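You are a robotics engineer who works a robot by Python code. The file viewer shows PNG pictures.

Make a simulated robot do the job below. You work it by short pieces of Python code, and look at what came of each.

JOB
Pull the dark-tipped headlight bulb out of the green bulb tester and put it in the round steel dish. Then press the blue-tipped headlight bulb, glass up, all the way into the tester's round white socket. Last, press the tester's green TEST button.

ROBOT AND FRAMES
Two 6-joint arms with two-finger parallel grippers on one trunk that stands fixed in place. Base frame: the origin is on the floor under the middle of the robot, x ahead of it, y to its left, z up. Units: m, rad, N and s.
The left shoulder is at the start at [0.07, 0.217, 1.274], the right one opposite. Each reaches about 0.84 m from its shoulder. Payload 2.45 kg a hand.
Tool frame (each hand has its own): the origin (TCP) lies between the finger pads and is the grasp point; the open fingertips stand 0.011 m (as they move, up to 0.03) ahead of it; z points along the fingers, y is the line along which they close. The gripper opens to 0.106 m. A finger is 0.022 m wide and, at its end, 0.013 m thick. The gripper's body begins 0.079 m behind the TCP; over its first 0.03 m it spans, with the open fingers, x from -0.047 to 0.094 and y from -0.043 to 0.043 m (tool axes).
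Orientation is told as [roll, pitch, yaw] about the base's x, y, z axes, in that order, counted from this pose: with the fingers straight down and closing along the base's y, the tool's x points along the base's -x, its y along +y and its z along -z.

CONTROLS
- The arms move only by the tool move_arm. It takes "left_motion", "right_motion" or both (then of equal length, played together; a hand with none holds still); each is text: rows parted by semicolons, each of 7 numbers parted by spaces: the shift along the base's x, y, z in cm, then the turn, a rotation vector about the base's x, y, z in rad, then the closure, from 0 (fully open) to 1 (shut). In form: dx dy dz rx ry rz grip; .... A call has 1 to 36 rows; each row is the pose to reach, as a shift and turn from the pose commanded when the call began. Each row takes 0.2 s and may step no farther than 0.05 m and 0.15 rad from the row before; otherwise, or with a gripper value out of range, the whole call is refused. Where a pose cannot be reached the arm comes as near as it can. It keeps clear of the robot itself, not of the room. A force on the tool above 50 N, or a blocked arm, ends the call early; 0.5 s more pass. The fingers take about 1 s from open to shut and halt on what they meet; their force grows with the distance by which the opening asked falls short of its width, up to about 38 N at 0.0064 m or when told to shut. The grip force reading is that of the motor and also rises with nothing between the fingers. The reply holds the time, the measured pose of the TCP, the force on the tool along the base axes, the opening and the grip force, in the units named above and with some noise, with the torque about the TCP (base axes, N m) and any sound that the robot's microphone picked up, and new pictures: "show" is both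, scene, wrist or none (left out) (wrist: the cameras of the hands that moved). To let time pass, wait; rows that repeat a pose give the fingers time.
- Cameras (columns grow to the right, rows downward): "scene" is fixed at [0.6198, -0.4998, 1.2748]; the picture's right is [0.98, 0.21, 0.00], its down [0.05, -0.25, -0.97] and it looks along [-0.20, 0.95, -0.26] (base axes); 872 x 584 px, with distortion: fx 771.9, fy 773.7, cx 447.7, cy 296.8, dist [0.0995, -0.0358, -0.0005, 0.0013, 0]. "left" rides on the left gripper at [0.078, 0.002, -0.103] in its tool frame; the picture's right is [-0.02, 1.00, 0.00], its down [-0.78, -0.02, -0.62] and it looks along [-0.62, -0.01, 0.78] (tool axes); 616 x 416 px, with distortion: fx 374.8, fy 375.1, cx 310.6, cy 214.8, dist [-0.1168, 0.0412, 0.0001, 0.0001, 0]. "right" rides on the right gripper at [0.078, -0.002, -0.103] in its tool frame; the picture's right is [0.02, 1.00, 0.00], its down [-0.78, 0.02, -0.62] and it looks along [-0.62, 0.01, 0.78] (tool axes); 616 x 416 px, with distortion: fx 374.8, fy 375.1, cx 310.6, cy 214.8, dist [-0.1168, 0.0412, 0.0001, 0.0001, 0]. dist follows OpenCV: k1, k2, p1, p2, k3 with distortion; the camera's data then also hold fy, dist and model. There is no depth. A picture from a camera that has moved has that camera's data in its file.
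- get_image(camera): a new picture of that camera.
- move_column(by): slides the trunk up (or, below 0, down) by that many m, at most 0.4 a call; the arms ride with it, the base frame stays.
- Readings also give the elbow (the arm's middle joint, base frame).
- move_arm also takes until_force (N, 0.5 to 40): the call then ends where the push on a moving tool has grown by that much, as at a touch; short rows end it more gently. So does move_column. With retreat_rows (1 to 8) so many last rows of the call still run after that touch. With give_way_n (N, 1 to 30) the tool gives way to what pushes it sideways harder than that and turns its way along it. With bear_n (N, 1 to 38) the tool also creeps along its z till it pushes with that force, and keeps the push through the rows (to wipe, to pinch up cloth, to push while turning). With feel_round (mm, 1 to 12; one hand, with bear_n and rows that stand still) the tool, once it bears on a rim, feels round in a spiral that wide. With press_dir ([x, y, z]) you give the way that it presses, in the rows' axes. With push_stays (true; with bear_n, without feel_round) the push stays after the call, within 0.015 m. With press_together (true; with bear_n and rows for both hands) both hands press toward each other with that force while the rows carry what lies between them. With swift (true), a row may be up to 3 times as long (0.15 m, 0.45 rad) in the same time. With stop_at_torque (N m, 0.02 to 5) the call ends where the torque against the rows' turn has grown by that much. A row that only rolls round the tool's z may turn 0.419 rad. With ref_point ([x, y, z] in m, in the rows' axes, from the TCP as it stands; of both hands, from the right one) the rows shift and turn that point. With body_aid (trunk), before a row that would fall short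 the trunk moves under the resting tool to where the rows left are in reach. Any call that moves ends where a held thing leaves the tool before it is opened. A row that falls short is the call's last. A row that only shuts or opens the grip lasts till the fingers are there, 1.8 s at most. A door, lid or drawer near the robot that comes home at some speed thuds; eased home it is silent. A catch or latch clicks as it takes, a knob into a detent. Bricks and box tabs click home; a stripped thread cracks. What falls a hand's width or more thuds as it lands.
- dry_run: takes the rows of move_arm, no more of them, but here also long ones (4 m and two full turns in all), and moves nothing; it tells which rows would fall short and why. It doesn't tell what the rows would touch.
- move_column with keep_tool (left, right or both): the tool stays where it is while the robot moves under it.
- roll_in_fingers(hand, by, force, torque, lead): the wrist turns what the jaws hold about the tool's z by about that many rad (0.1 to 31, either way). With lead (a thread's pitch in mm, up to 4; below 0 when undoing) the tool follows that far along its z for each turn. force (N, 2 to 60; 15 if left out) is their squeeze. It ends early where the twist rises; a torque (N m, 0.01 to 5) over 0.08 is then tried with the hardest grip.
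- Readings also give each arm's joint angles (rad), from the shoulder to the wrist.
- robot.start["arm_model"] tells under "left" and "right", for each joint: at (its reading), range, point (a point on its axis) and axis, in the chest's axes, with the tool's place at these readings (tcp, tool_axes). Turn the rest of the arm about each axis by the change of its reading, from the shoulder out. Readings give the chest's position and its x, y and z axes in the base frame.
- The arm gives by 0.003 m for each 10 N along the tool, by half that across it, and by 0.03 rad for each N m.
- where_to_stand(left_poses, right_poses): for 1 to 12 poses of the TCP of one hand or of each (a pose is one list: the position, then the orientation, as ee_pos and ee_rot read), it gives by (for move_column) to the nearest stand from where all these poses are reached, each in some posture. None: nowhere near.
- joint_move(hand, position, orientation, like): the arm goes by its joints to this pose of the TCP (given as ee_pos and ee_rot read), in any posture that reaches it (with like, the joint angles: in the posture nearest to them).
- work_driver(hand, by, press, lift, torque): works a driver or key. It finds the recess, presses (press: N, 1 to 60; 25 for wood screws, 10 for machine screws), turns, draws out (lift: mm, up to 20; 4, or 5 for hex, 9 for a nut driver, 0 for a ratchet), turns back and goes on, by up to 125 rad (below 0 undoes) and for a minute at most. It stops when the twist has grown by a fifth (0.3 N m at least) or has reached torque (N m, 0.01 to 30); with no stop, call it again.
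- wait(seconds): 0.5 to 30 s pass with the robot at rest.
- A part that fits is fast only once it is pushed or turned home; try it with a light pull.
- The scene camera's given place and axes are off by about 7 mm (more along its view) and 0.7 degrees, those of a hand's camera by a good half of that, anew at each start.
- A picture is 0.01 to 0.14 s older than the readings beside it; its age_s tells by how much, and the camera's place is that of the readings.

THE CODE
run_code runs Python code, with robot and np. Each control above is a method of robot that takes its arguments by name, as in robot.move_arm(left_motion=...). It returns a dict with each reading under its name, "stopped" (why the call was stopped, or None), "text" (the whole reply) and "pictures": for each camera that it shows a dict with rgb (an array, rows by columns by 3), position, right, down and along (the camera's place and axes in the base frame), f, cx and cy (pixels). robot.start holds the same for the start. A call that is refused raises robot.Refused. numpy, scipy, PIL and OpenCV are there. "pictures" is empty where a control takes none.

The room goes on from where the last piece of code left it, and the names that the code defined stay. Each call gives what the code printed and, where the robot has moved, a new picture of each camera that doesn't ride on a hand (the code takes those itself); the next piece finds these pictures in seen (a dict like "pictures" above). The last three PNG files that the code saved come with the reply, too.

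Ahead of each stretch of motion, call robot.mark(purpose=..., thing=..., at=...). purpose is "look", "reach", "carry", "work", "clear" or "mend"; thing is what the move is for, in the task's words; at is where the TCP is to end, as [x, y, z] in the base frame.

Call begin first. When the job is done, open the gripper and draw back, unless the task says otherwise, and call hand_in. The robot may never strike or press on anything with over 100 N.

Request:
begin()

```text
The code runs in /workdir/runs/start0.
time_s: 0.0
left_ee_pos: [0.3947, 0.4898, 1.2256]
left_ee_rot: [0.0, 0.001, 0.001]
left_ft_force: [0.4, 0.2, 0.0]
left_ft_torque: [-0.01, 0.01, 0.02]
left_gripper_width: 0.106
left_grip_force: 0.1
left_joint angles: [0.258, 1.871, 0.0, 1.709, 1.901, -1.784, 0.136]
left_elbow: [0.0738, 0.5006, 1.3673]
right_ee_pos: [0.6067, 0.0268, 1.2703]
right_ee_rot: [-0.001, 0.001, -0.001]
right_ft_force: [0.2, 0.0, 0.1]
right_ft_torque: [0.04, -0.01, 0.01]
right_gripper_width: 0.1061
right_grip_force: 0.1
right_joint angles: [1.852, -0.4, 0.0, 0.183, 0.12, -2.009, 0.436]
right_elbow: [0.3254, -0.1016, 1.3777]
trunk travel left (down, up): [-0.746, 0.194]
chest position: [0.0038, 0.0028, 1.2732]
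chest axes: [[1.0, 0.0002, -0.003], [-0.0002, 1.0, -0.0021], [0.003, 0.0021, 1.0]]
at 0 s; pictures: scene
```

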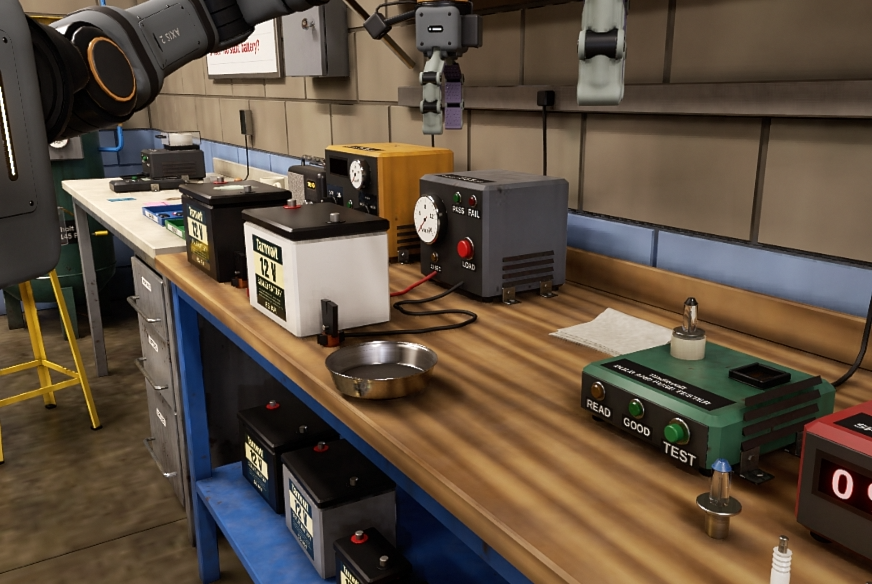

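```python
import cv2, json
from PIL import Image
print(robot.start.keys())
print(robot.start['arm_model'])
P={}
for c in ['scene','left','right']:
    r=robot.get_image(camera=c)
    p=r['pictures'][c]; P[c]=p
    print(c,{k:v for k,v in p.items() if k!='rgb'})
Image.fromarray(P['right']['rgb']).resize((1232,832),Image.LANCZOS).save('r.png')
Image.fromarray(P['left']['rgb']).resize((1232,832),Image.LANCZOS).save('l.png')
Image.fromarray(P['scene']['rgb'][270:584,560:872]).resize((1248,1256),Image.LANCZOS).save('s.png')
```

```text
dict_keys(['stopped', 'text', 'time_s', 'left_ee_pos', 'left_ee_rot', 'left_ft_force', 'left_ft_torque', 'left_gripper_width', 'left_grip_force', 'left_joint angles', 'left_elbow', 'right_ee_pos', 'right_ee_rot', 'right_ft_force', 'right_ft_torque', 'right_gripper_width', 'right_grip_force', 'right_joint angles', 'right_elbow', 'trunk travel left (down, up)', 'chest position', 'chest axes', 'pictures', 'arm_model'])
{'left': {'at': [0.25901, 1.87187, 0.0, 1.70903, 1.90119, -1.78408, 0.13614], 'range': [[-1.15192, 2.96706], [-0.40143, 2.56563], [0.0, 0.0], [0.03491, 2.51327], [-2.86234, 2.86234], [-2.00713, 0.95993], [-3.00197, 3.00197]], 'point': [[0.0662, 0.145, 0.0009], [0.0662, 0.214, 0.0011], [0.0593, 0.2992, 0.0268], [0.0719, 0.498, 0.0946], [0.1734, 0.5124, 0.1265], [0.3854, 0.4834, 0.174], [0.3858, 0.4837, 0.119]], 'axis': [[0.0, -1.0, -0.0021], [0.9659, -0.0005, 0.259], [0.0, 0.0, 0.0], [0.2473, 0.2985, -0.9218], [-0.9673, 0.132, -0.2168], [-0.1341, -0.991, -0.0048], [-0.0058, -0.0041, 1.0]], 'slides': [False, False, False, False, False, False, False], 'tcp': [0.3867, 0.4843, -0.043], 'tool_axes': [[-1.0, -0.0016, -0.0058], [-0.0016, 1.0, 0.0041], [0.0058, 0.0041, -1.0]]}, 'right': {'at': [1.85197, -0.4002, 0.0, 0.18274, 0.1199, -2.00887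, 0.43703], 'range': [[-1.15192, 2.96706], [-0.40143, 2.56563], [0.0, 0.0], [0.03491, 2.51327], [-2.86234, 2.86234], [-2.00713, 0.95993], [-3.00197, 3.00197]], 'point': [[0.0662, -0.1503, 0.0003], [0.0662, -0.2193, 0.0002], [0.1451, -0.1846, 0.0233], [0.321, -0.1036, 0.1057], [0.4183, -0.062, 0.1234], [0.5978, 0.0218, 0.2175], [0.598, 0.022, 0.1625]], 'axis': [[0.0, -1.0, -0.0021], [0.2804, 0.002, -0.9599], [0.0, 0.0, 0.0], [0.374, -0.9212, 0.1073], [0.8184, 0.3823, 0.4291], [0.4235, -0.9059, -0.0007], [0.0046, 0.0029, -1.0]], 'slides': [False, False, False, False, False, False, False], 'tcp': [0.5988, 0.0224, 0.0005], 'tool_axes': [[-1.0, -0.0002, -0.0046], [-0.0002, 1.0, 0.0029], [0.0046, 0.0029, -1.0]]}}
scene {'position': array([ 0.6198, -0.4998,  1.2748]), 'right': array([0.9784, 0.207 , 0.    ]), 'down': array([ 0.0529, -0.2499, -0.9668]), 'along': array([-0.2001,  0.9459, -0.2554]), 'f': 771.9, 'cx': 447.7, 'cy': 296.8, 'fy': 773.7, 'dist': array([ 0.0995, -0.0358, -0.0005,  0.0013,  0.    ]), 'model': 'radial', 'age_s': 0.025}
left {'position': array([0.3162, 0.4905, 1.3299]), 'right': array([1.960e-02, 9.998e-01, 6.000e-04]), 'down': array([ 0.7836, -0.0156,  0.621 ]), 'along': array([ 0.621 , -0.0117, -0.7838]), 'f': 374.8, 'cx': 310.6, 'cy': 214.8, 'fy': 375.1, 'dist': array([-1.168e-01,  4.120e-02,  1.000e-04,  1.000e-04,  0.000e+00]), 'model': 'radial', 'age_s': 0.03}
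right {'position': array([0.5312, 0.0255, 1.3726]), 'right': array([-2.150e-02,  9.998e-01, -4.000e-04]), 'down': array([0.784 , 0.0172, 0.6204]), 'along': array([ 0.6203,  0.0129, -0.7842]), 'f': 374.8, 'cx': 310.6, 'cy': 214.8, 'fy': 375.1, 'dist': array([-1.168e-01,  4.120e-02,  1.000e-04,  1.000e-04,  0.000e+00]), 'model': 'radial', 'age_s': 0.034}
at 0 s; pictures: r.png, l.png, s.png
```

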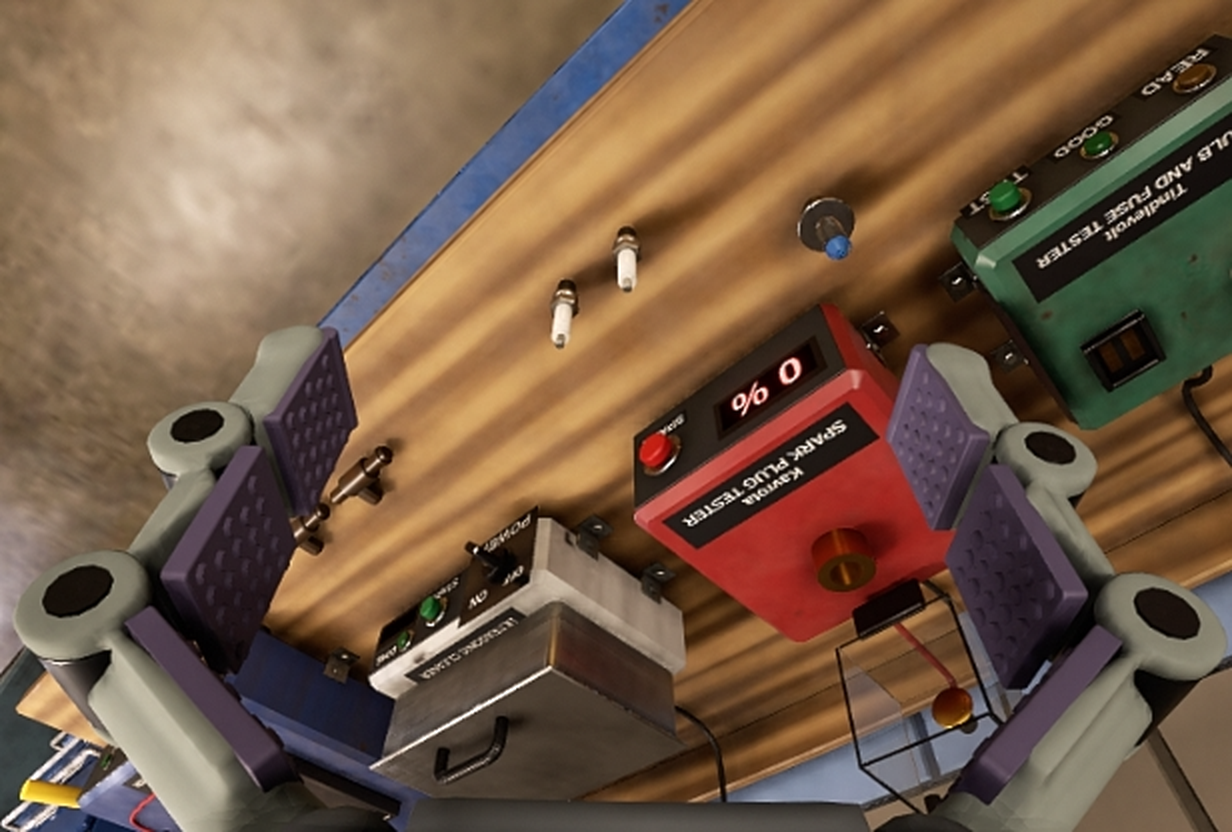

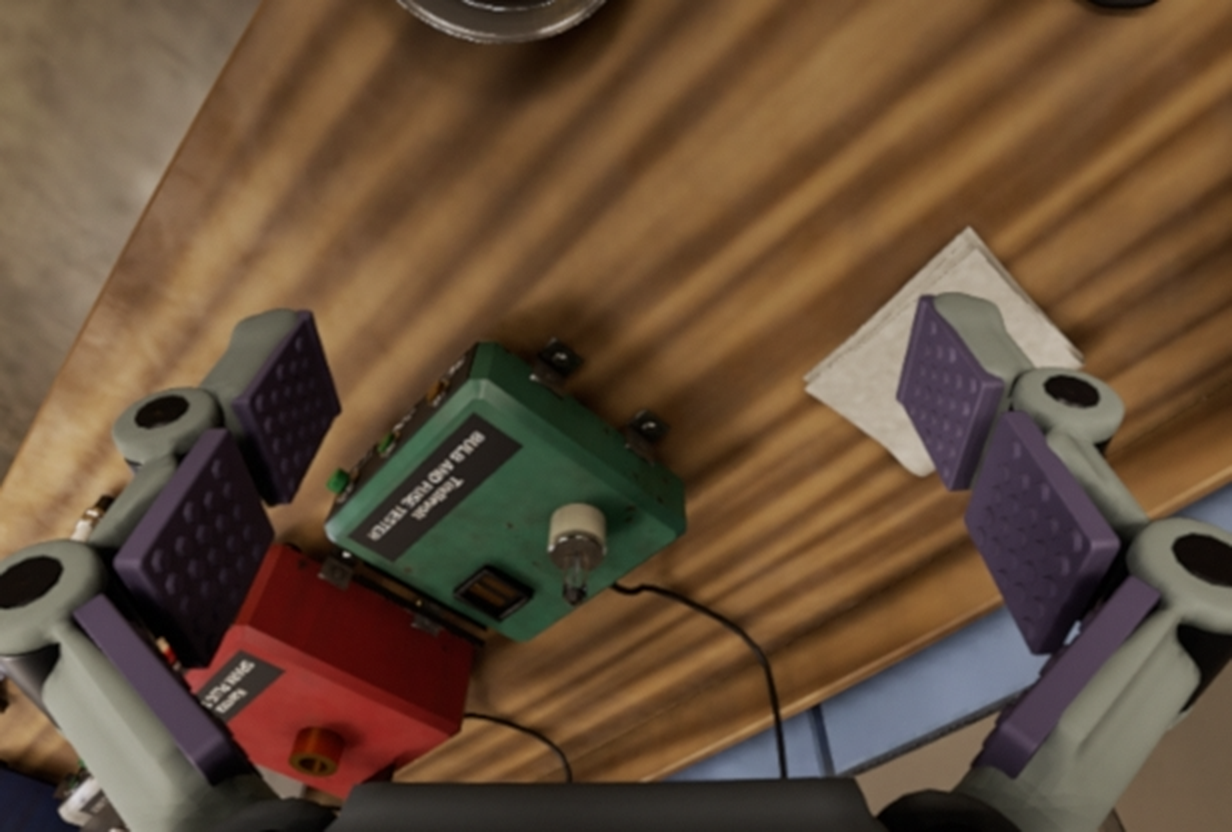

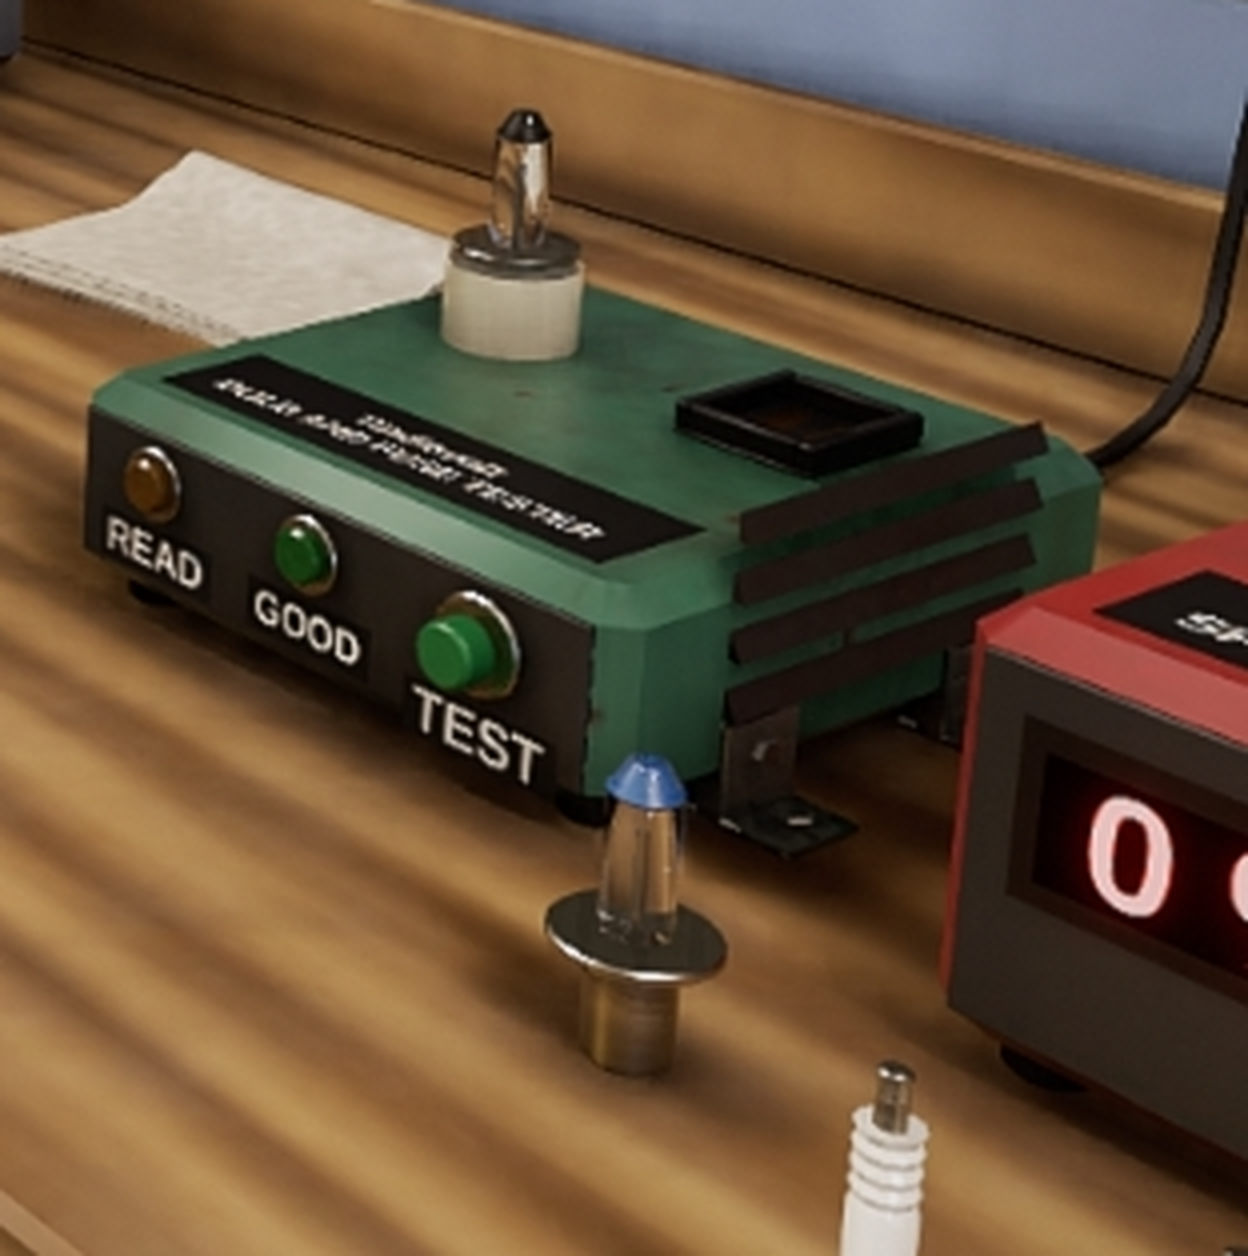

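```python
def Kof(p): return np.array([[p['f'],0,p['cx']],[0,p.get('fy',p['f']),p['cy']],[0,0,1.]])
def Rof(p): return np.array([p['right'],p['down'],p['along']],float)
def ray(p,uv):
    x=cv2.undistortPointsIter(np.array([[uv]],float),Kof(p),np.array(p['dist'],float),None,None,(3,100,1e-10))[0,0]
    d=Rof(p).T@np.array([x[0],x[1],1.]); return np.array(p['position'],float),d/np.linalg.norm(d)
def proj(p,X):
    X=np.atleast_2d(X).astype(float)
    Xc=(X-p['position'])@Rof(p).T
    return cv2.projectPoints(Xc,np.zeros(3),np.zeros(3),Kof(p),np.array(p['dist'],float))[0][:,0]
def tri(obs):
    A=np.zeros((3,3));b=np.zeros(3)
    for p,uv in obs:
        o,d=ray(p,uv);M=np.eye(3)-np.outer(d,d);A+=M;b+=M@o
    X=np.linalg.solve(A,b)
    return X,[np.round(proj(p,X)[0]-uv,1).tolist() for p,uv in obs]
def onz(p,uv,z):
    o,d=ray(p,uv);return o+d*(z-o[2])/d[2]
def crop(p,x0,y0,x1,y1,s,name,grid=10,pts=None):
    im=cv2.resize(p['rgb'][y0:y1,x0:x1],None,fx=s,fy=s,interpolation=cv2.INTER_CUBIC)
    im=np.ascontiguousarray(im)
    if grid:
        for x in range((x0//grid+1)*grid,x1,grid):
            X=int((x-x0+.5)*s);cv2.line(im,(X,0),(X,8),(255,255,0),1);cv2.putText(im,str(x),(X-12,20),0,0.4,(255,255,0),1)
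        for y in range((y0//grid+1)*grid,y1,grid):
            Y=int((y-y0+.5)*s);cv2.line(im,(0,Y),(8,Y),(255,255,0),1);cv2.putText(im,str(y),(10,Y+4),0,0.4,(255,255,0),1)
    if pts is not None:
        for u,v in pts:
            cv2.circle(im,(int((u-x0+.5)*s),int((v-y0+.5)*s)),1,(255,0,255),-1)
    Image.fromarray(im).save(name)
crop(P['left'],150,160,360,330,6,'l.png')
crop(P['right'],380,0,616,220,5,'r.png')
crop(P['scene'],570,280,850,550,4,'s.png')
```

```text
at 0 s; pictures: l.png, r.png, s.png
```

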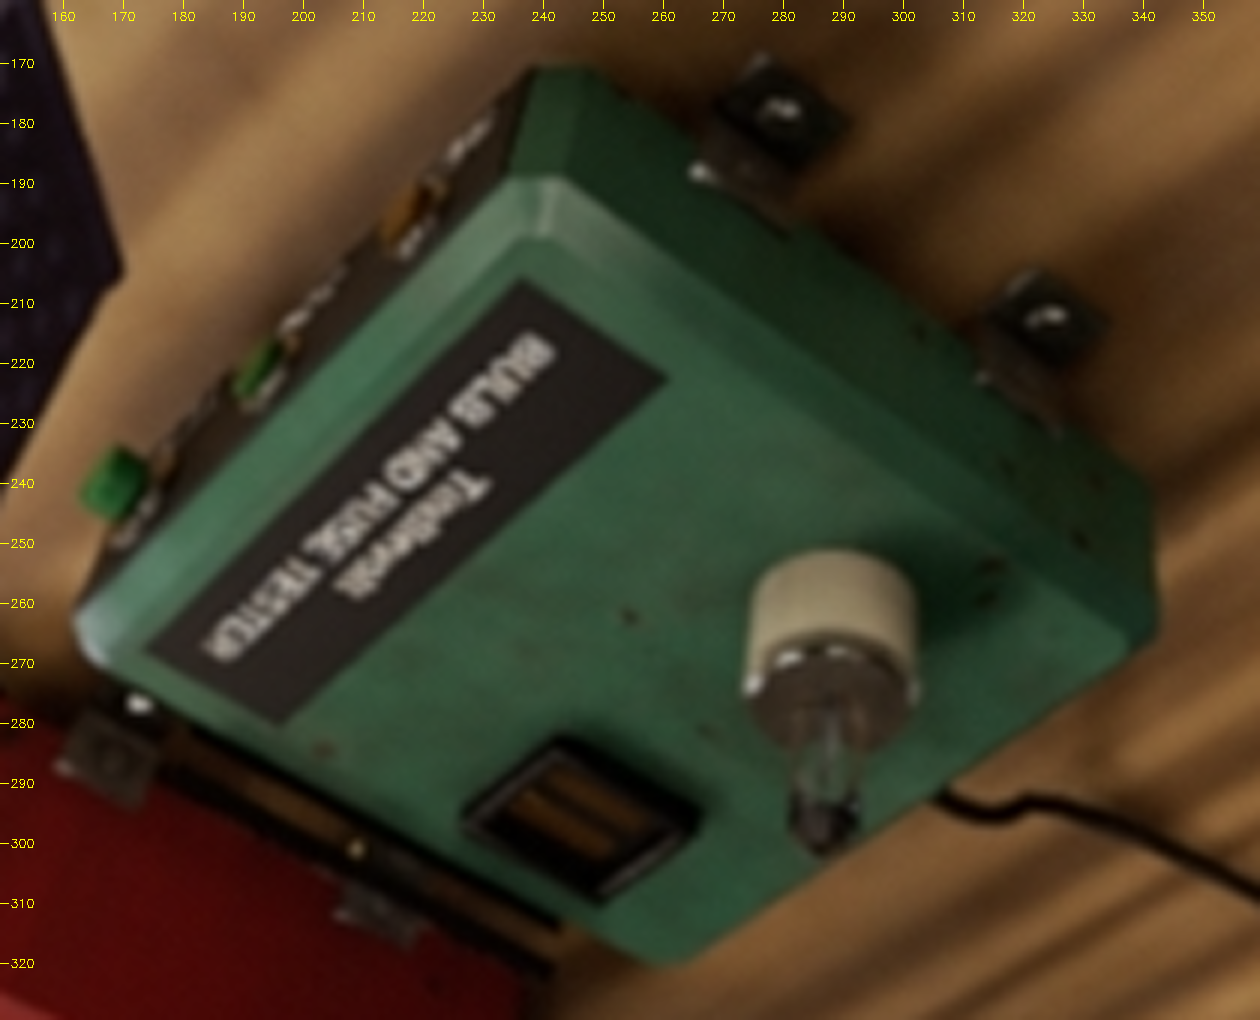

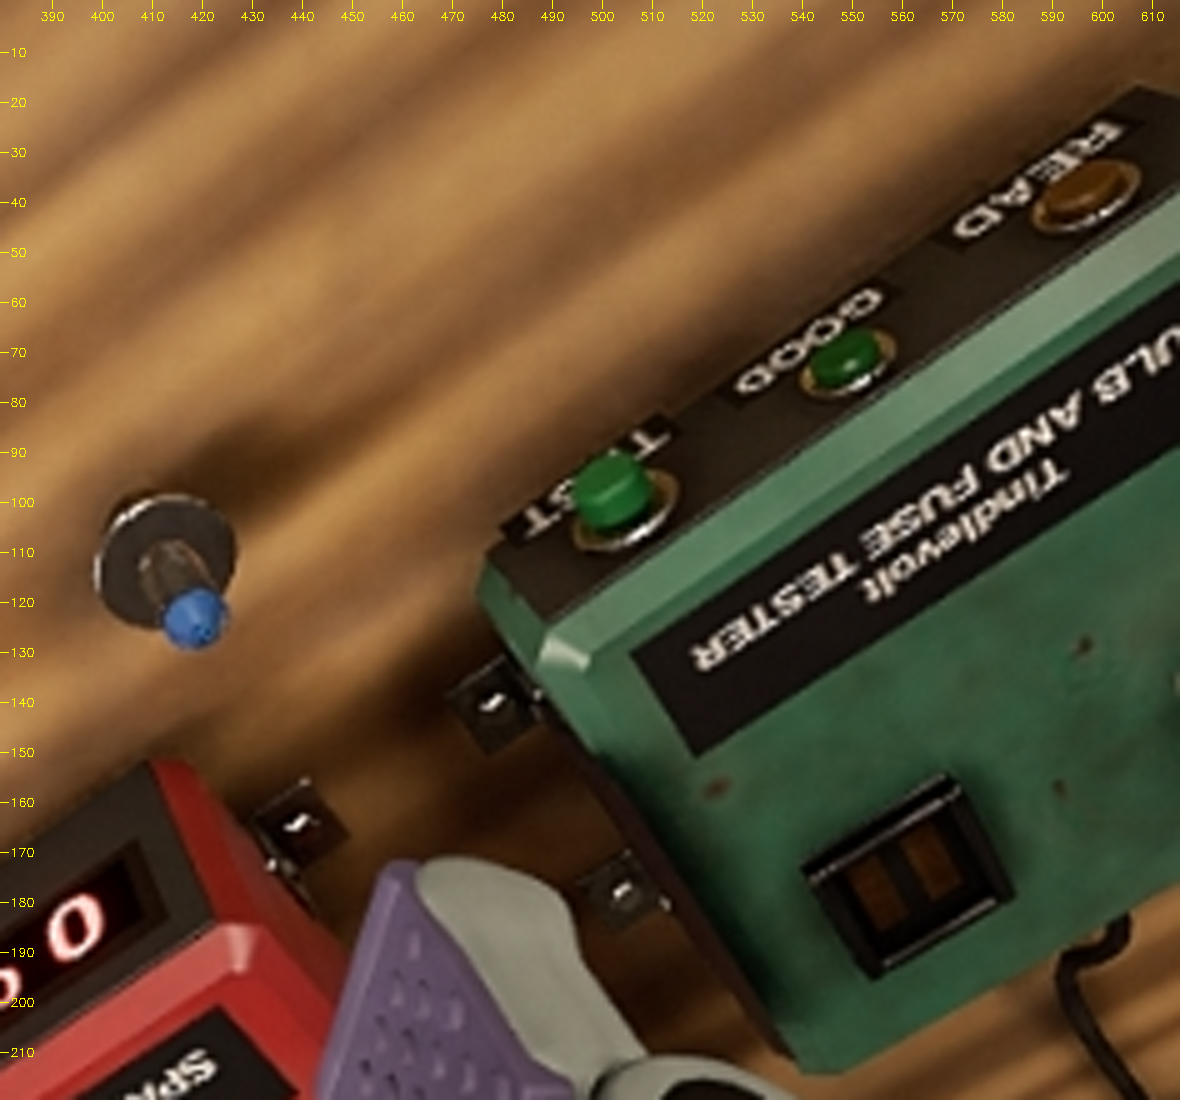

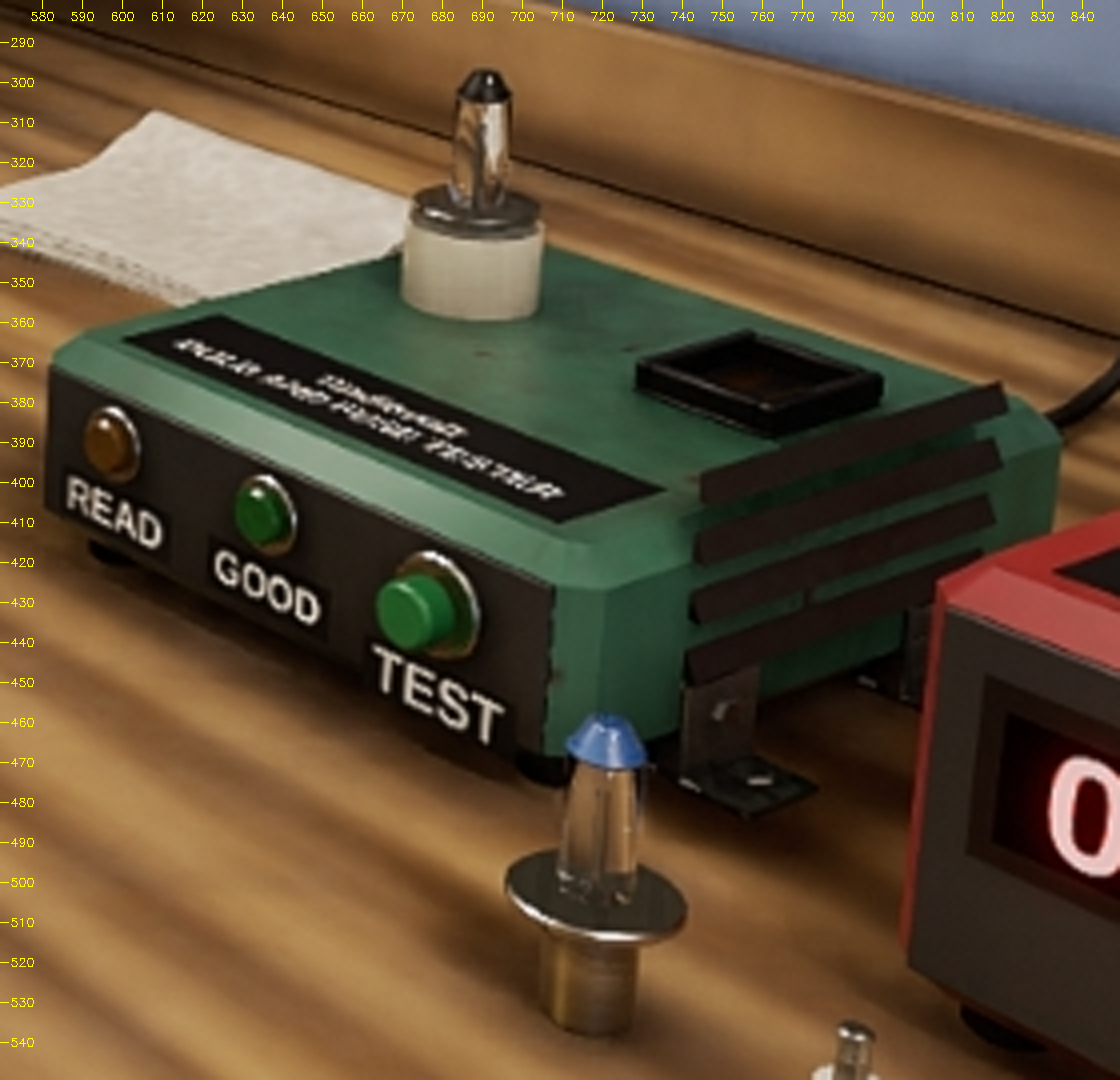

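```python
L=lambda X,Y:(P['left'],np.array([150+X/6-.5,160+Y/6-.5]))
R_=lambda X,Y:(P['right'],np.array([380+X/5-.5,0+Y/5-.5]))
S=lambda X,Y:(P['scene'],np.array([570+X/4-.5,280+Y/4-.5]))
feats={
'labFR':[L(144,651),R_(631,653),S(560,524)],
'labBR':[L(280,727),R_(696,758),S(668,490)],
'labFL':[L(522,276),S(120,339)],
'labBL':[L(671,379),S(219,314)],
'spot1':[L(629,617),R_(1083,647),S(483,354)],
'spot2':[L(708,732),R_(1060,789),S(630,350)],
'darktip':[L(824,835),S(485,72)],
'darkflange':[L(832,703),S(477,206)],
'bluetip':[R_(199,630),S(606,720)],
'blueflange':[R_(166,561),S(596,893)],
'btn':[L(100,478),R_(606,476),S(403,615)],
'good':[L(255,367),R_(843,355),S(257,517)],
'read':[L(405,209),R_(1082,190),S(105,447)],
'screw':[R_(492,704),S(760,779)],
}
for k,o in feats.items():
    X,e=tri(o);print(k,X.round(4),e)
    if len(o)==3: print('    LR',tri(o[:2])[0].round(4),tri(o[:2])[1])
crop(P['scene'],300,310,460,420,7,'s.png')
crop(P['left'],180,0,330,60,7,'l.png')
```

```text
labFR [0.7227 0.2768 0.9527] [[-0.5, 5.4], [2.8, -0.2], [-4.9, 7.1]]
    LR [0.7241 0.2761 0.9441] [[0.8, 1.9], [-0.9, -2.2]]
labBR [0.7518 0.305  0.9525] [[-0.6, 5.6], [2.9, 0.1], [-5.1, 7.6]]
    LR [0.7536 0.3046 0.9434] [[0.8, 1.8], [-0.9, -2.1]]
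labFL [0.6082 0.3926 0.955 ] [[1.7, 7.4], [-6.9, 4.2]]
labBL [0.6374 0.4212 0.9548] [[1.5, 7.1], [-6.5, 4.5]]
spot1 [0.7148 0.3998 0.9519] [[-0.6, 6.6], [4.3, -0.7], [-4.3, 7.7]]
    LR [0.7171 0.4006 0.9411] [[0.9, 2.4], [-1.1, -2.6]]
spot2 [0.757  0.4149 0.9511] [[-0.7, 6.0], [4.0, -0.1], [-4.2, 7.8]]
    LR [0.7599 0.4159 0.9404] [[0.7, 1.9], [-0.9, -2.1]]
darktip [0.7118 0.4534 1.024 ] [[1.1, 8.6], [-6.6, 6.8]]
darkflange [0.7129 0.4533 0.9829] [[1.1, 7.2], [-6.2, 5.7]]
bluetip [0.7205 0.1592 0.9627] [[-0.1, 2.5], [-3.3, 1.1]]
blueflange [0.7213 0.1607 0.9206] [[-0.1, 2.7], [-3.8, 1.1]]
btn [0.686  0.2685 0.9285] [[-0.3, 5.2], [2.7, -0.6], [-4.6, 6.2]]
    LR [0.6869 0.2676 0.9201] [[0.9, 1.9], [-0.8, -2.4]]
good [0.6507 0.317  0.9313] [[0.0, 6.4], [3.4, -1.7], [-4.4, 6.3]]
    LR [0.6515 0.3165 0.9222] [[1.3, 2.7], [-1.1, -3.4]]
read [0.6088 0.3606 0.9305] [[0.3, 7.9], [4.6, -3.3], [-4.3, 6.5]]
    LR [0.6095 0.3605 0.9202] [[1.8, 3.8], [-1.3, -4.7]]
screw [0.7728 0.2715 0.8966] [[-0.2, 4.0], [-5.5, 1.9]]
at 0 s; pictures: s.png, l.png
```

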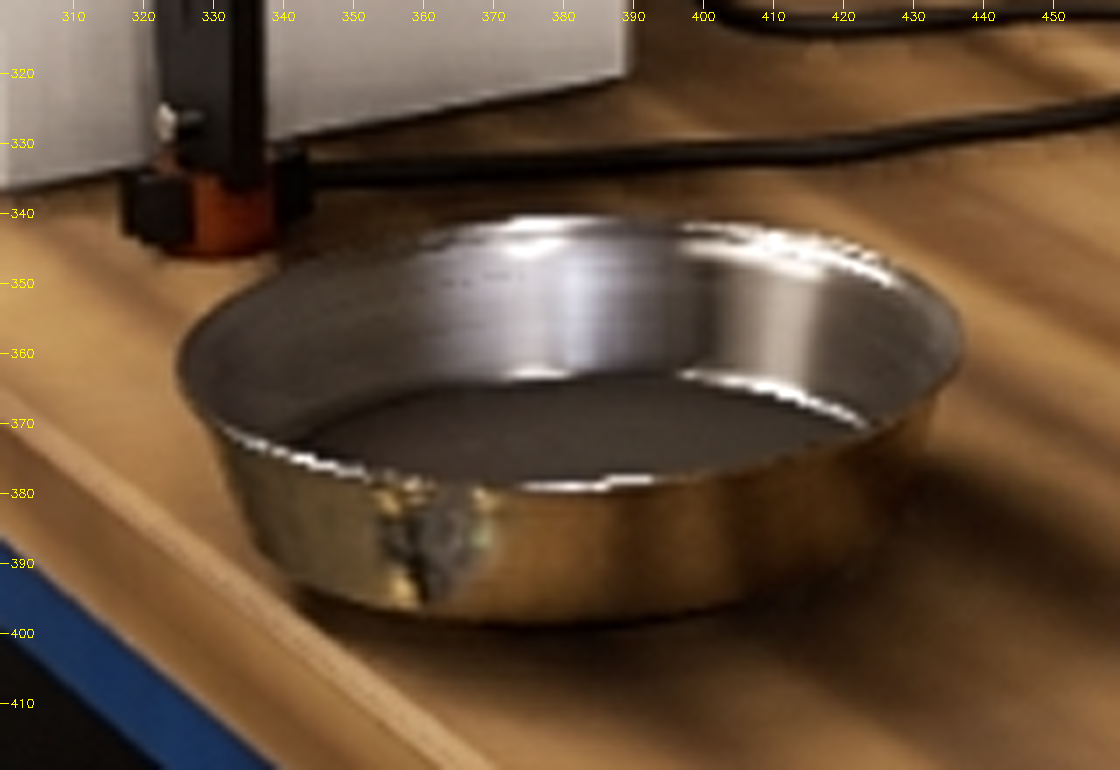

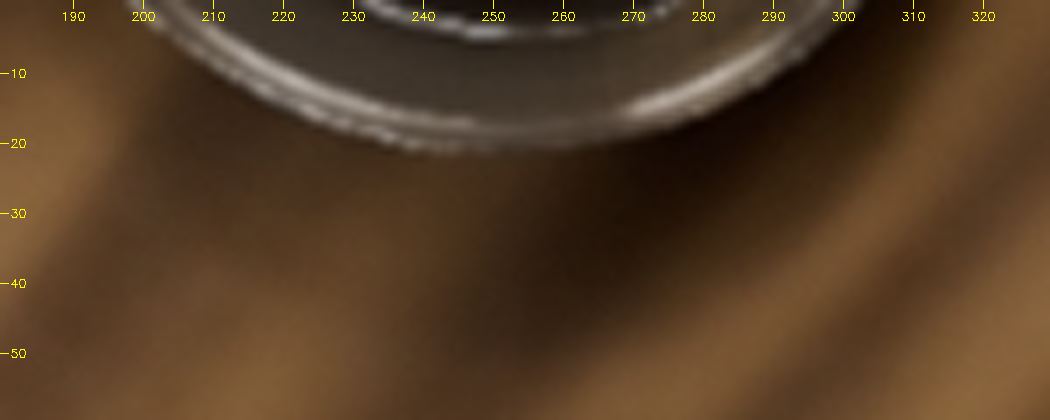

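```python
from scipy.spatial.transform import Rotation as Rot, Slerp
from scipy.optimize import least_squares
R0=np.diag([-1.,1,-1])
def Rtool(rpy): return Rot.from_euler('xyz',rpy).as_matrix()@R0
for c in P: P[c]['cam']=c
CAL={c:np.zeros(6) for c in P}
def corr(p,cal=None):
    d=(cal or CAL)[p['cam']]; q=dict(p); R=Rof(p)
    q['position']=np.array(p['position'])+R.T@d[:3]
    R2=Rot.from_rotvec(d[3:]).as_matrix()@R
    q['right'],q['down'],q['along']=R2
    return q
def BA(feats,extra=None,sig=0.7,verbose=True):
    names=list(feats);cams=['scene','left','right']
    x0=np.concatenate([np.zeros(18)]+[tri(feats[k])[0] for k in names])
    pri=np.array([.004]*3+[.008]*3+([.0025]*3+[.005]*3)*2)
    def f(x):
        cal={c:x[6*i:6*i+6] for i,c in enumerate(cams)}
        X={k:x[18+3*i:21+3*i] for i,k in enumerate(names)}
        r=[x[:18]/pri];cache={}
        for k in names:
            for p,uv in feats[k]:
                if id(p) not in cache: cache[id(p)]=corr(p,cal)
                r.append((proj(cache[id(p)],X[k])[0]-uv)/sig)
        if extra: r.append(np.array(extra(X)))
        return np.concatenate(r)
    s=least_squares(f,x0,x_scale=0.001,loss='soft_l1',f_scale=2)
    for i,c in enumerate(cams): CAL[c]=s.x[6*i:6*i+6]
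    X={k:s.x[18+3*i:21+3*i] for i,k in enumerate(names)}
    sd=np.sqrt(np.diag(np.linalg.inv(s.jac.T@s.jac)))
    if verbose:
        for c in cams: print(c,CAL[c].round(4))
        for i,k in enumerate(names): print(k,X[k].round(4),(sd[18+3*i:21+3*i]*1e3).round(1),[np.round(proj(corr(p),X[k])[0]-uv,1).tolist() for p,uv in feats[k]])
    return X
def extra(X):
    z=[X[k][2] for k in ['labFR','labBR','labFL','labBL','spot1','spot2']]
    r=list((np.array(z)-np.mean(z))/0.0004)
    r+=list((X['darktip']-X['darkflange'])[:2]/0.0007)+list((X['bluetip']-X['blueflange'])[:2]/0.0007)
    r.append((X['good'][2]-X['read'][2])/0.001)
    return r
X=BA(feats,extra)
sc=corr(P['scene'])
print('dish rim',[onz(sc,(300+a/7-.5,310+b/7-.5),X['screw'][2]+0.03).round(3) for a,b in [(178,365),(963,340),(570,492),(570,214)]])
print('dish rim L',onz(corr(P['left']),(250,21),X['screw'][2]+0.03).round(3))
for t in [25,30,35,40,45]:
    th=np.radians(t)
    print(t,robot.where_to_stand(left_poses=[[0.71,0.45,1.0,0,-th,0.35],[0.71,0.45,1.07,0,-th,0.35],[0.35,0.42,0.95,0,-th,0.5],[0.715,0.16,0.95,0,-th,0],[0.68,0.26,0.94,0,-th,0.78]])['text'])
```

```text
scene [ 0.0005  0.0038  0.001   0.0116  0.0077 -0.0063]
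left [ 0.0012  0.0029  0.0018  0.0011 -0.0032 -0.007 ]
right [-0.0011 -0.002  -0.0037  0.     -0.0036  0.0074]
labFR [0.7219 0.2788 0.9439] [3.2 2.8 3.8] [[0.1, -0.4], [0.0, -0.0], [0.2, 0.2]]
labBR [0.7511 0.3073 0.9438] [3.4 2.9 3.9] [[0.1, -0.3], [-0.0, 0.0], [0.1, 0.2]]
labFL [0.6091 0.3919 0.9438] [3.1 2.9 3.9] [[0.1, 0.4], [-0.3, 0.3]]
labBL [0.6382 0.4211 0.9437] [3.2 3.  3.9] [[0.0, 0.0], [-0.0, 0.0]]
spot1 [0.7132 0.4024 0.9437] [3.4 3.1 3.9] [[-0.2, -0.1], [0.2, -0.0], [0.2, -0.1]]
spot2 [0.7552 0.4172 0.9436] [3.6 3.3 3.9] [[-0.5, -0.3], [0.2, 0.1], [0.2, -0.8]]
darktip [0.7125 0.4537 1.0145] [3.5 3.1 3.8] [[0.1, 1.0], [-0.1, 0.7]]
darkflange [0.7129 0.4536 0.973 ] [3.5 3.1 4. ] [[-0.0, -0.2], [-0.3, -0.2]]
bluetip [0.7197 0.1641 0.947 ] [2.9 2.6 3.5] [[0.3, -0.3], [0.4, -0.0]]
blueflange [0.72   0.1643 0.9048] [3.  2.6 3.7] [[-0.4, 0.1], [-0.3, -0.1]]
btn [0.6849 0.27   0.9194] [3.1 2.8 3.9] [[-0.1, -0.6], [-0.1, 0.1], [0.3, -0.3]]
good [0.6493 0.3189 0.922 ] [3.  2.8 3.9] [[0.3, -0.2], [-0.3, -0.3], [0.2, -0.1]]
read [0.6071 0.3624 0.9215] [3.  2.9 3.9] [[0.2, 0.9], [-0.1, -0.8], [0.1, -0.1]]
screw [0.7738 0.2814 0.8771] [3.5 3.2 4.2] [[0.0, 1.8], [-0.7, 0.3]]
dish rim [array([0.244, 0.432, 0.907]), array([0.39 , 0.474, 0.907]), array([0.338, 0.382, 0.907]), array([0.292, 0.534, 0.907])]
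dish rim L [0.395 0.43  0.907]
25 by: None
30 by: None
35 by: None
40 by: None
45 by: 0.1
at 0 s; pictures: scene
```

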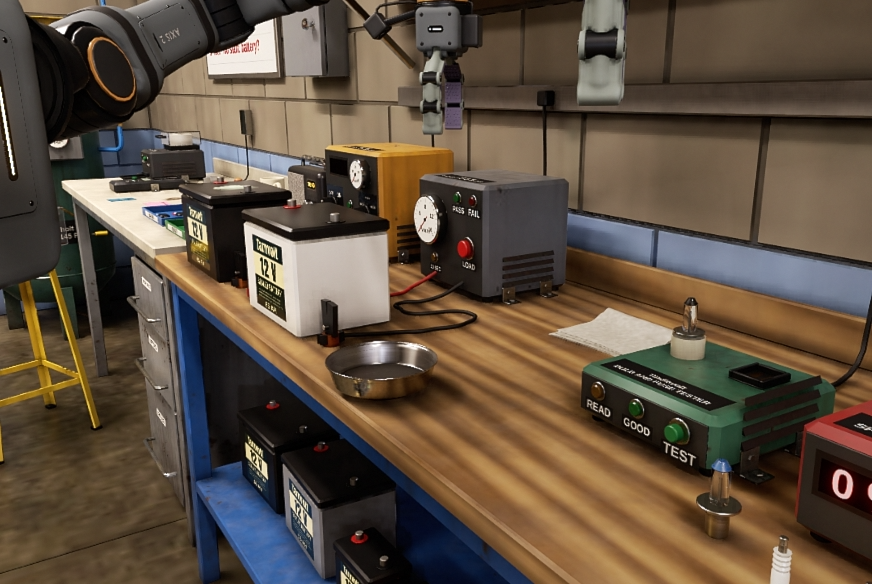

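```python
AM=robot.start['arm_model']['left']
chest=np.array(robot.start['chest position']);CA=np.array(robot.start['chest axes']).T
def fk(q,dz=0,full=False):
    R=np.eye(3);t=np.zeros(3);pts=[]
    for i in range(7):
        a=np.array(AM['axis'][i]);p=np.array(AM['point'][i])
        pts.append(chest+[0,0,dz]+CA@(R@p+t))
        if np.linalg.norm(a)<.5: continue
        Ri=Rot.from_rotvec(a/np.linalg.norm(a)*(q[i]-AM['at'][i])).as_matrix()
        t=t+R@(p-Ri@p);R=R@Ri
    pos=chest+[0,0,dz]+CA@(R@np.array(AM['tcp'])+t);Rt=CA@R@np.array(AM['tool_axes']).T
    return (pos,Rt,pts) if full else (pos,Rt)
rng_=np.array(AM['range']);idx=[0,1,3,4,5,6]
def ik(pos,R,q0,dz=0):
    def f(x):
        q=np.zeros(7);q[idx]=x;p,Rt=fk(q,dz)
        return np.r_[p-pos,0.2*Rot.from_matrix(Rt@R.T).as_rotvec()]
    x0=np.clip(np.array(q0)[idx],rng_[idx,0]+1e-4,rng_[idx,1]-1e-4)
    s=least_squares(f,x0,bounds=(rng_[idx,0],rng_[idx,1]))
    q=np.zeros(7);q[idx]=s.x
    return q,np.linalg.norm(s.fun)
np.set_printoptions(suppress=True,precision=4,linewidth=160)
def follow(poses,q,dz=0,n=8):
    p0,Ra=fk(q,dz)
    for name,p,R in poses:
        sl=Slerp([0,1],Rot.from_matrix([Ra,R]));worst=0;mx=0
        for s in np.linspace(0,1,n+1)[1:]:
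            qn,e=ik(p0+(np.array(p)-p0)*s,sl(s).as_matrix(),q,dz);worst=max(worst,e);mx=max(mx,abs(qn-q).max());q=qn
        print('  ',name,q.round(2),'err',round(e,4),'worst',round(worst,4),'step',round(mx,2),'elbow',fk(q,dz,True)[2][3].round(2))
        p0=np.array(p);Ra=R
    return q
for dz in [0,-0.1]:
  for t in [35,40,45]:
    th=np.radians(t);print(dz,t)
    T=lambda y:Rtool([0,-th,y])
    follow([('pre',[0.66,0.435,1.06],T(.35)),('sock',[0.705,0.45,1.0],T(.35)),('up',[0.705,0.45,1.06],T(.35)),('dishup',[0.32,0.45,1.02],T(.35)),('dish',[0.32,0.45,0.94],T(.35)),('mid',[0.5,0.3,1.03],T(.2)),('blue',[0.712,0.164,0.93],T(0)),('up',[0.712,0.164,1.03],T(0)),('btn',[0.68,0.265,0.93],T(.5))],np.array(AM['at']),dz)
```

```text
0 35
   pre [-0.79  2.57  0.    1.49  2.1  -0.25  0.73] err 0.0168 worst 0.0168 step 0.22 elbow [0.27 0.38 1.43]
   sock [-1.01  2.57  0.    1.3   2.86 -0.11 -0.02] err 0.0434 worst 0.0434 step 0.16 elbow [0.3  0.38 1.38]
   up [-0.89  2.57  0.    1.3   2.72 -0.23  0.11] err 0.0373 worst 0.0422 step 0.04 elbow [0.28 0.38 1.41]
   dishup [-0.44  1.57  0.    2.48  0.6  -1.62  1.51] err 0.1115 worst 0.1115 step 0.65 elbow [0.1  0.51 1.26]
   dish [-0.83  1.57  0.    2.37  0.19 -1.32  1.73] err 0.0878 worst 0.1094 step 0.06 elbow [0.09 0.51 1.25]
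   mid [ 0.12  0.52  0.    2.25  0.35 -1.73  0.47] err 0.0 worst 0.0763 step 0.75 elbow [0.13 0.37 1.02]
   blue [ 0.63 -0.12  0.    1.19 -0.13 -1.22  0.05] err 0.0 worst 0.0 step 0.21 elbow [0.27 0.18 1.05]
   up [ 0.75 -0.13  0.    1.33 -0.13 -1.47  0.03] err 0.0 worst 0.0 step 0.03 elbow [0.29 0.18 1.08]
   btn [ 0.57 -0.03  0.    1.31 -0.32 -1.34  0.5 ] err 0.0 worst 0.0 step 0.06 elbow [0.25 0.21 1.04]
0 40
   pre [-0.78  2.57  0.    1.55  1.57 -0.21  1.26] err 0.0119 worst 0.0119 step 0.43 elbow [0.27 0.38 1.43]
   sock [-1.02  2.57  0.    1.32  2.86 -0.01 -0.03] err 0.0383 worst 0.0383 step 0.79 elbow [0.3  0.38 1.38]
   up [-0.89  2.57  0.    1.36  2.37 -0.13  0.45] err 0.0318 worst 0.0372 step 0.2 elbow [0.28 0.38 1.41]
   dishup [-0.56  1.57  0.    2.51  0.38 -1.61  1.63] err 0.1121 worst 0.1121 step 0.73 elbow [0.09 0.51 1.26]
   dish [-0.96  1.57  0.    2.38 -0.07 -1.33  1.89] err 0.0849 worst 0.1095 step 0.08 elbow [0.09 0.51 1.25]
   mid [ 0.04  0.56  0.    2.3   0.31 -1.62  0.51] err 0.0 worst 0.0751 step 0.68 elbow [0.11 0.37 1.02]
   blue [ 0.57 -0.13  0.    1.26 -0.14 -1.14  0.04] err 0.0 worst 0.0 step 0.23 elbow [0.25 0.18 1.04]
   up [ 0.68 -0.14  0.    1.41 -0.14 -1.39  0.02] err 0.0 worst 0.0 step 0.03 elbow [0.28 0.18 1.06]
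   btn [ 0.51 -0.05  0.    1.36 -0.38 -1.26  0.51] err 0.0 worst 0.0 step 0.07 elbow [0.24 0.2  1.03]
0 45
   pre [-0.79  2.57  0.    1.6   0.97 -0.24  1.85] err 0.0077 worst 0.0077 step 0.68 elbow [0.27 0.38 1.43]
   sock [-1.03  2.57  0.    1.36 -0.17 -0.1   3.  ] err 0.0344 worst 0.0344 step 0.25 elbow [0.3  0.38 1.38]
   up [-0.89  2.57  0.    1.4   1.22 -0.08  1.59] err 0.027 worst 0.0332 step 0.21 elbow [0.28 0.38 1.41]
   dishup [-0.73  1.57  0.    2.51  0.1  -1.59  1.77] err 0.1113 worst 0.1113 step 0.51 elbow [0.09 0.51 1.25]
   dish [-1.08  1.57  0.    2.36 -0.3  -1.35  2.04] err 0.0799 worst 0.1077 step 0.08 elbow [0.08 0.51 1.25]
   mid [-0.04  0.58  0.    2.34  0.26 -1.5   0.55] err 0.0 worst 0.0717 step 0.61 elbow [0.09 0.38 1.02]
   blue [ 0.51 -0.13  0.    1.32 -0.14 -1.04  0.04] err 0.0 worst 0.0 step 0.25 elbow [0.24 0.18 1.03]
   up [ 0.61 -0.15  0.    1.47 -0.15 -1.3   0.01] err 0.0 worst 0.0 step 0.03 elbow [0.26 0.17 1.05]
   btn [ 0.46 -0.07  0.    1.4  -0.45 -1.17  0.54] err 0.0 worst 0.0 step 0.07 elbow [0.23 0.2  1.02]
-0.1 35
   pre [-0.58  2.57  0.    1.49  2.3  -0.44  0.51] err 0.018 worst 0.018 step 0.23 elbow [0.23 0.38 1.37]
   sock [-0.81  2.57  0.    1.31  2.64 -0.3   0.18] err 0.0361 worst 0.0361 step 0.06 elbow [0.27 0.38 1.32]
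   up [-0.69  2.57  0.    1.31  2.62 -0.41  0.18] err 0.0378 worst 0.0378 step 0.02 elbow [0.25 0.38 1.35]
   dishup [ 0.15  1.57  0.    2.44  1.14 -1.88  1.23] err 0.1181 worst 0.1181 step 0.65 elbow [0.1  0.51 1.18]
   dish [-0.33  1.57  0.    2.49  0.71 -1.68  1.45] err 0.115 worst 0.119 step 0.06 elbow [0.1  0.51 1.16]
   mid [ 0.41  0.58  0.    2.28  0.51 -2.01  0.51] err 0.0019 worst 0.0986 step 0.65 elbow [0.2  0.38 0.96]
   blue [ 0.75 -0.13  0.    1.33 -0.13 -1.47  0.03] err 0.0 worst 0.0021 step 0.23 elbow [0.29 0.18 0.98]
   up [ 0.93 -0.13  0.    1.35 -0.13 -1.67  0.03] err 0.0 worst 0.0 step 0.03 elbow [0.32 0.18 1.02]
   btn [ 0.69 -0.03  0.    1.44 -0.31 -1.58  0.42] err 0.0 worst 0.0 step 0.06 elbow [0.28 0.21 0.96]
-0.1 40
   pre [-0.56  2.57  0.    1.55  2.05 -0.37  0.75] err 0.0119 worst 0.0119 step 0.22 elbow [0.23 0.38 1.37]
   sock [-0.8   2.57  0.    1.37  2.38 -0.2   0.43] err 0.0301 worst 0.0301 step 0.08 elbow [0.27 0.38 1.33]
   up [-0.68  2.57  0.    1.37  2.44 -0.31  0.35] err 0.0311 worst 0.0311 step 0.02 elbow [0.25 0.38 1.35]
   dishup [ 0.09  1.57  0.    2.51  1.02 -1.88  1.33] err 0.1226 worst 0.1226 step 0.55 elbow [0.1  0.51 1.18]
   dish [-0.42  1.57  0.    2.51  0.55 -1.66  1.54] err 0.1167 worst 0.123 step 0.08 elbow [0.1  0.51 1.16]
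   mid [ 0.35  0.61  0.    2.33  0.48 -1.92  0.54] err 0.0 worst 0.1013 step 0.5 elbow [0.18 0.39 0.95]
   blue [ 0.68 -0.14  0.    1.41 -0.14 -1.39  0.02] err 0.0 worst 0.0 step 0.25 elbow [0.28 0.18 0.96]
   up [ 0.86 -0.14  0.    1.44 -0.14 -1.6   0.02] err 0.0 worst 0.0 step 0.03 elbow [0.31 0.17 1.  ]
   btn [ 0.63 -0.05  0.    1.5  -0.37 -1.5   0.42] err 0.0 worst 0.0 step 0.06 elbow [0.27 0.2  0.95]
-0.1 45
   pre [-0.56  2.57  0.    1.61  1.7  -0.33  1.09] err 0.0063 worst 0.0063 step 0.32 elbow [0.23 0.38 1.37]
   sock [-0.8   2.57  0.    1.42  1.78 -0.13  1.02] err 0.0247 worst 0.0247 step 0.03 elbow [0.27 0.38 1.33]
   up [-0.67  2.57  0.    1.42  2.12 -0.23  0.66] err 0.025 worst 0.025 step 0.06 elbow [0.25 0.38 1.35]
   dishup [ 0.06  1.57  0.    2.51  0.94 -1.86  1.35] err 0.1273 worst 0.1273 step 0.46 elbow [0.1  0.51 1.18]
   dish [-0.55  1.57  0.    2.51  0.32 -1.63  1.65] err 0.1179 worst 0.1275 step 0.11 elbow [0.1  0.51 1.16]
   mid [ 0.27  0.69  0.    2.39  0.47 -1.79  0.6 ] err 0.0 worst 0.1037 step 0.89 elbow [0.16 0.41 0.96]
   blue [ 0.61 -0.15  0.    1.47 -0.15 -1.3   0.01] err 0.0 worst 0.0 step 0.3 elbow [0.26 0.17 0.95]
   up [ 0.79 -0.15  0.    1.51 -0.15 -1.52  0.01] err 0.0 worst 0.0 step 0.03 elbow [0.3  0.17 0.99]
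   btn [ 0.57 -0.08  0.    1.55 -0.43 -1.41  0.43] err 0.0 worst 0.0 step 0.06 elbow [0.26 0.19 0.94]
at 0 s; pictures: none, as the robot has not moved
```

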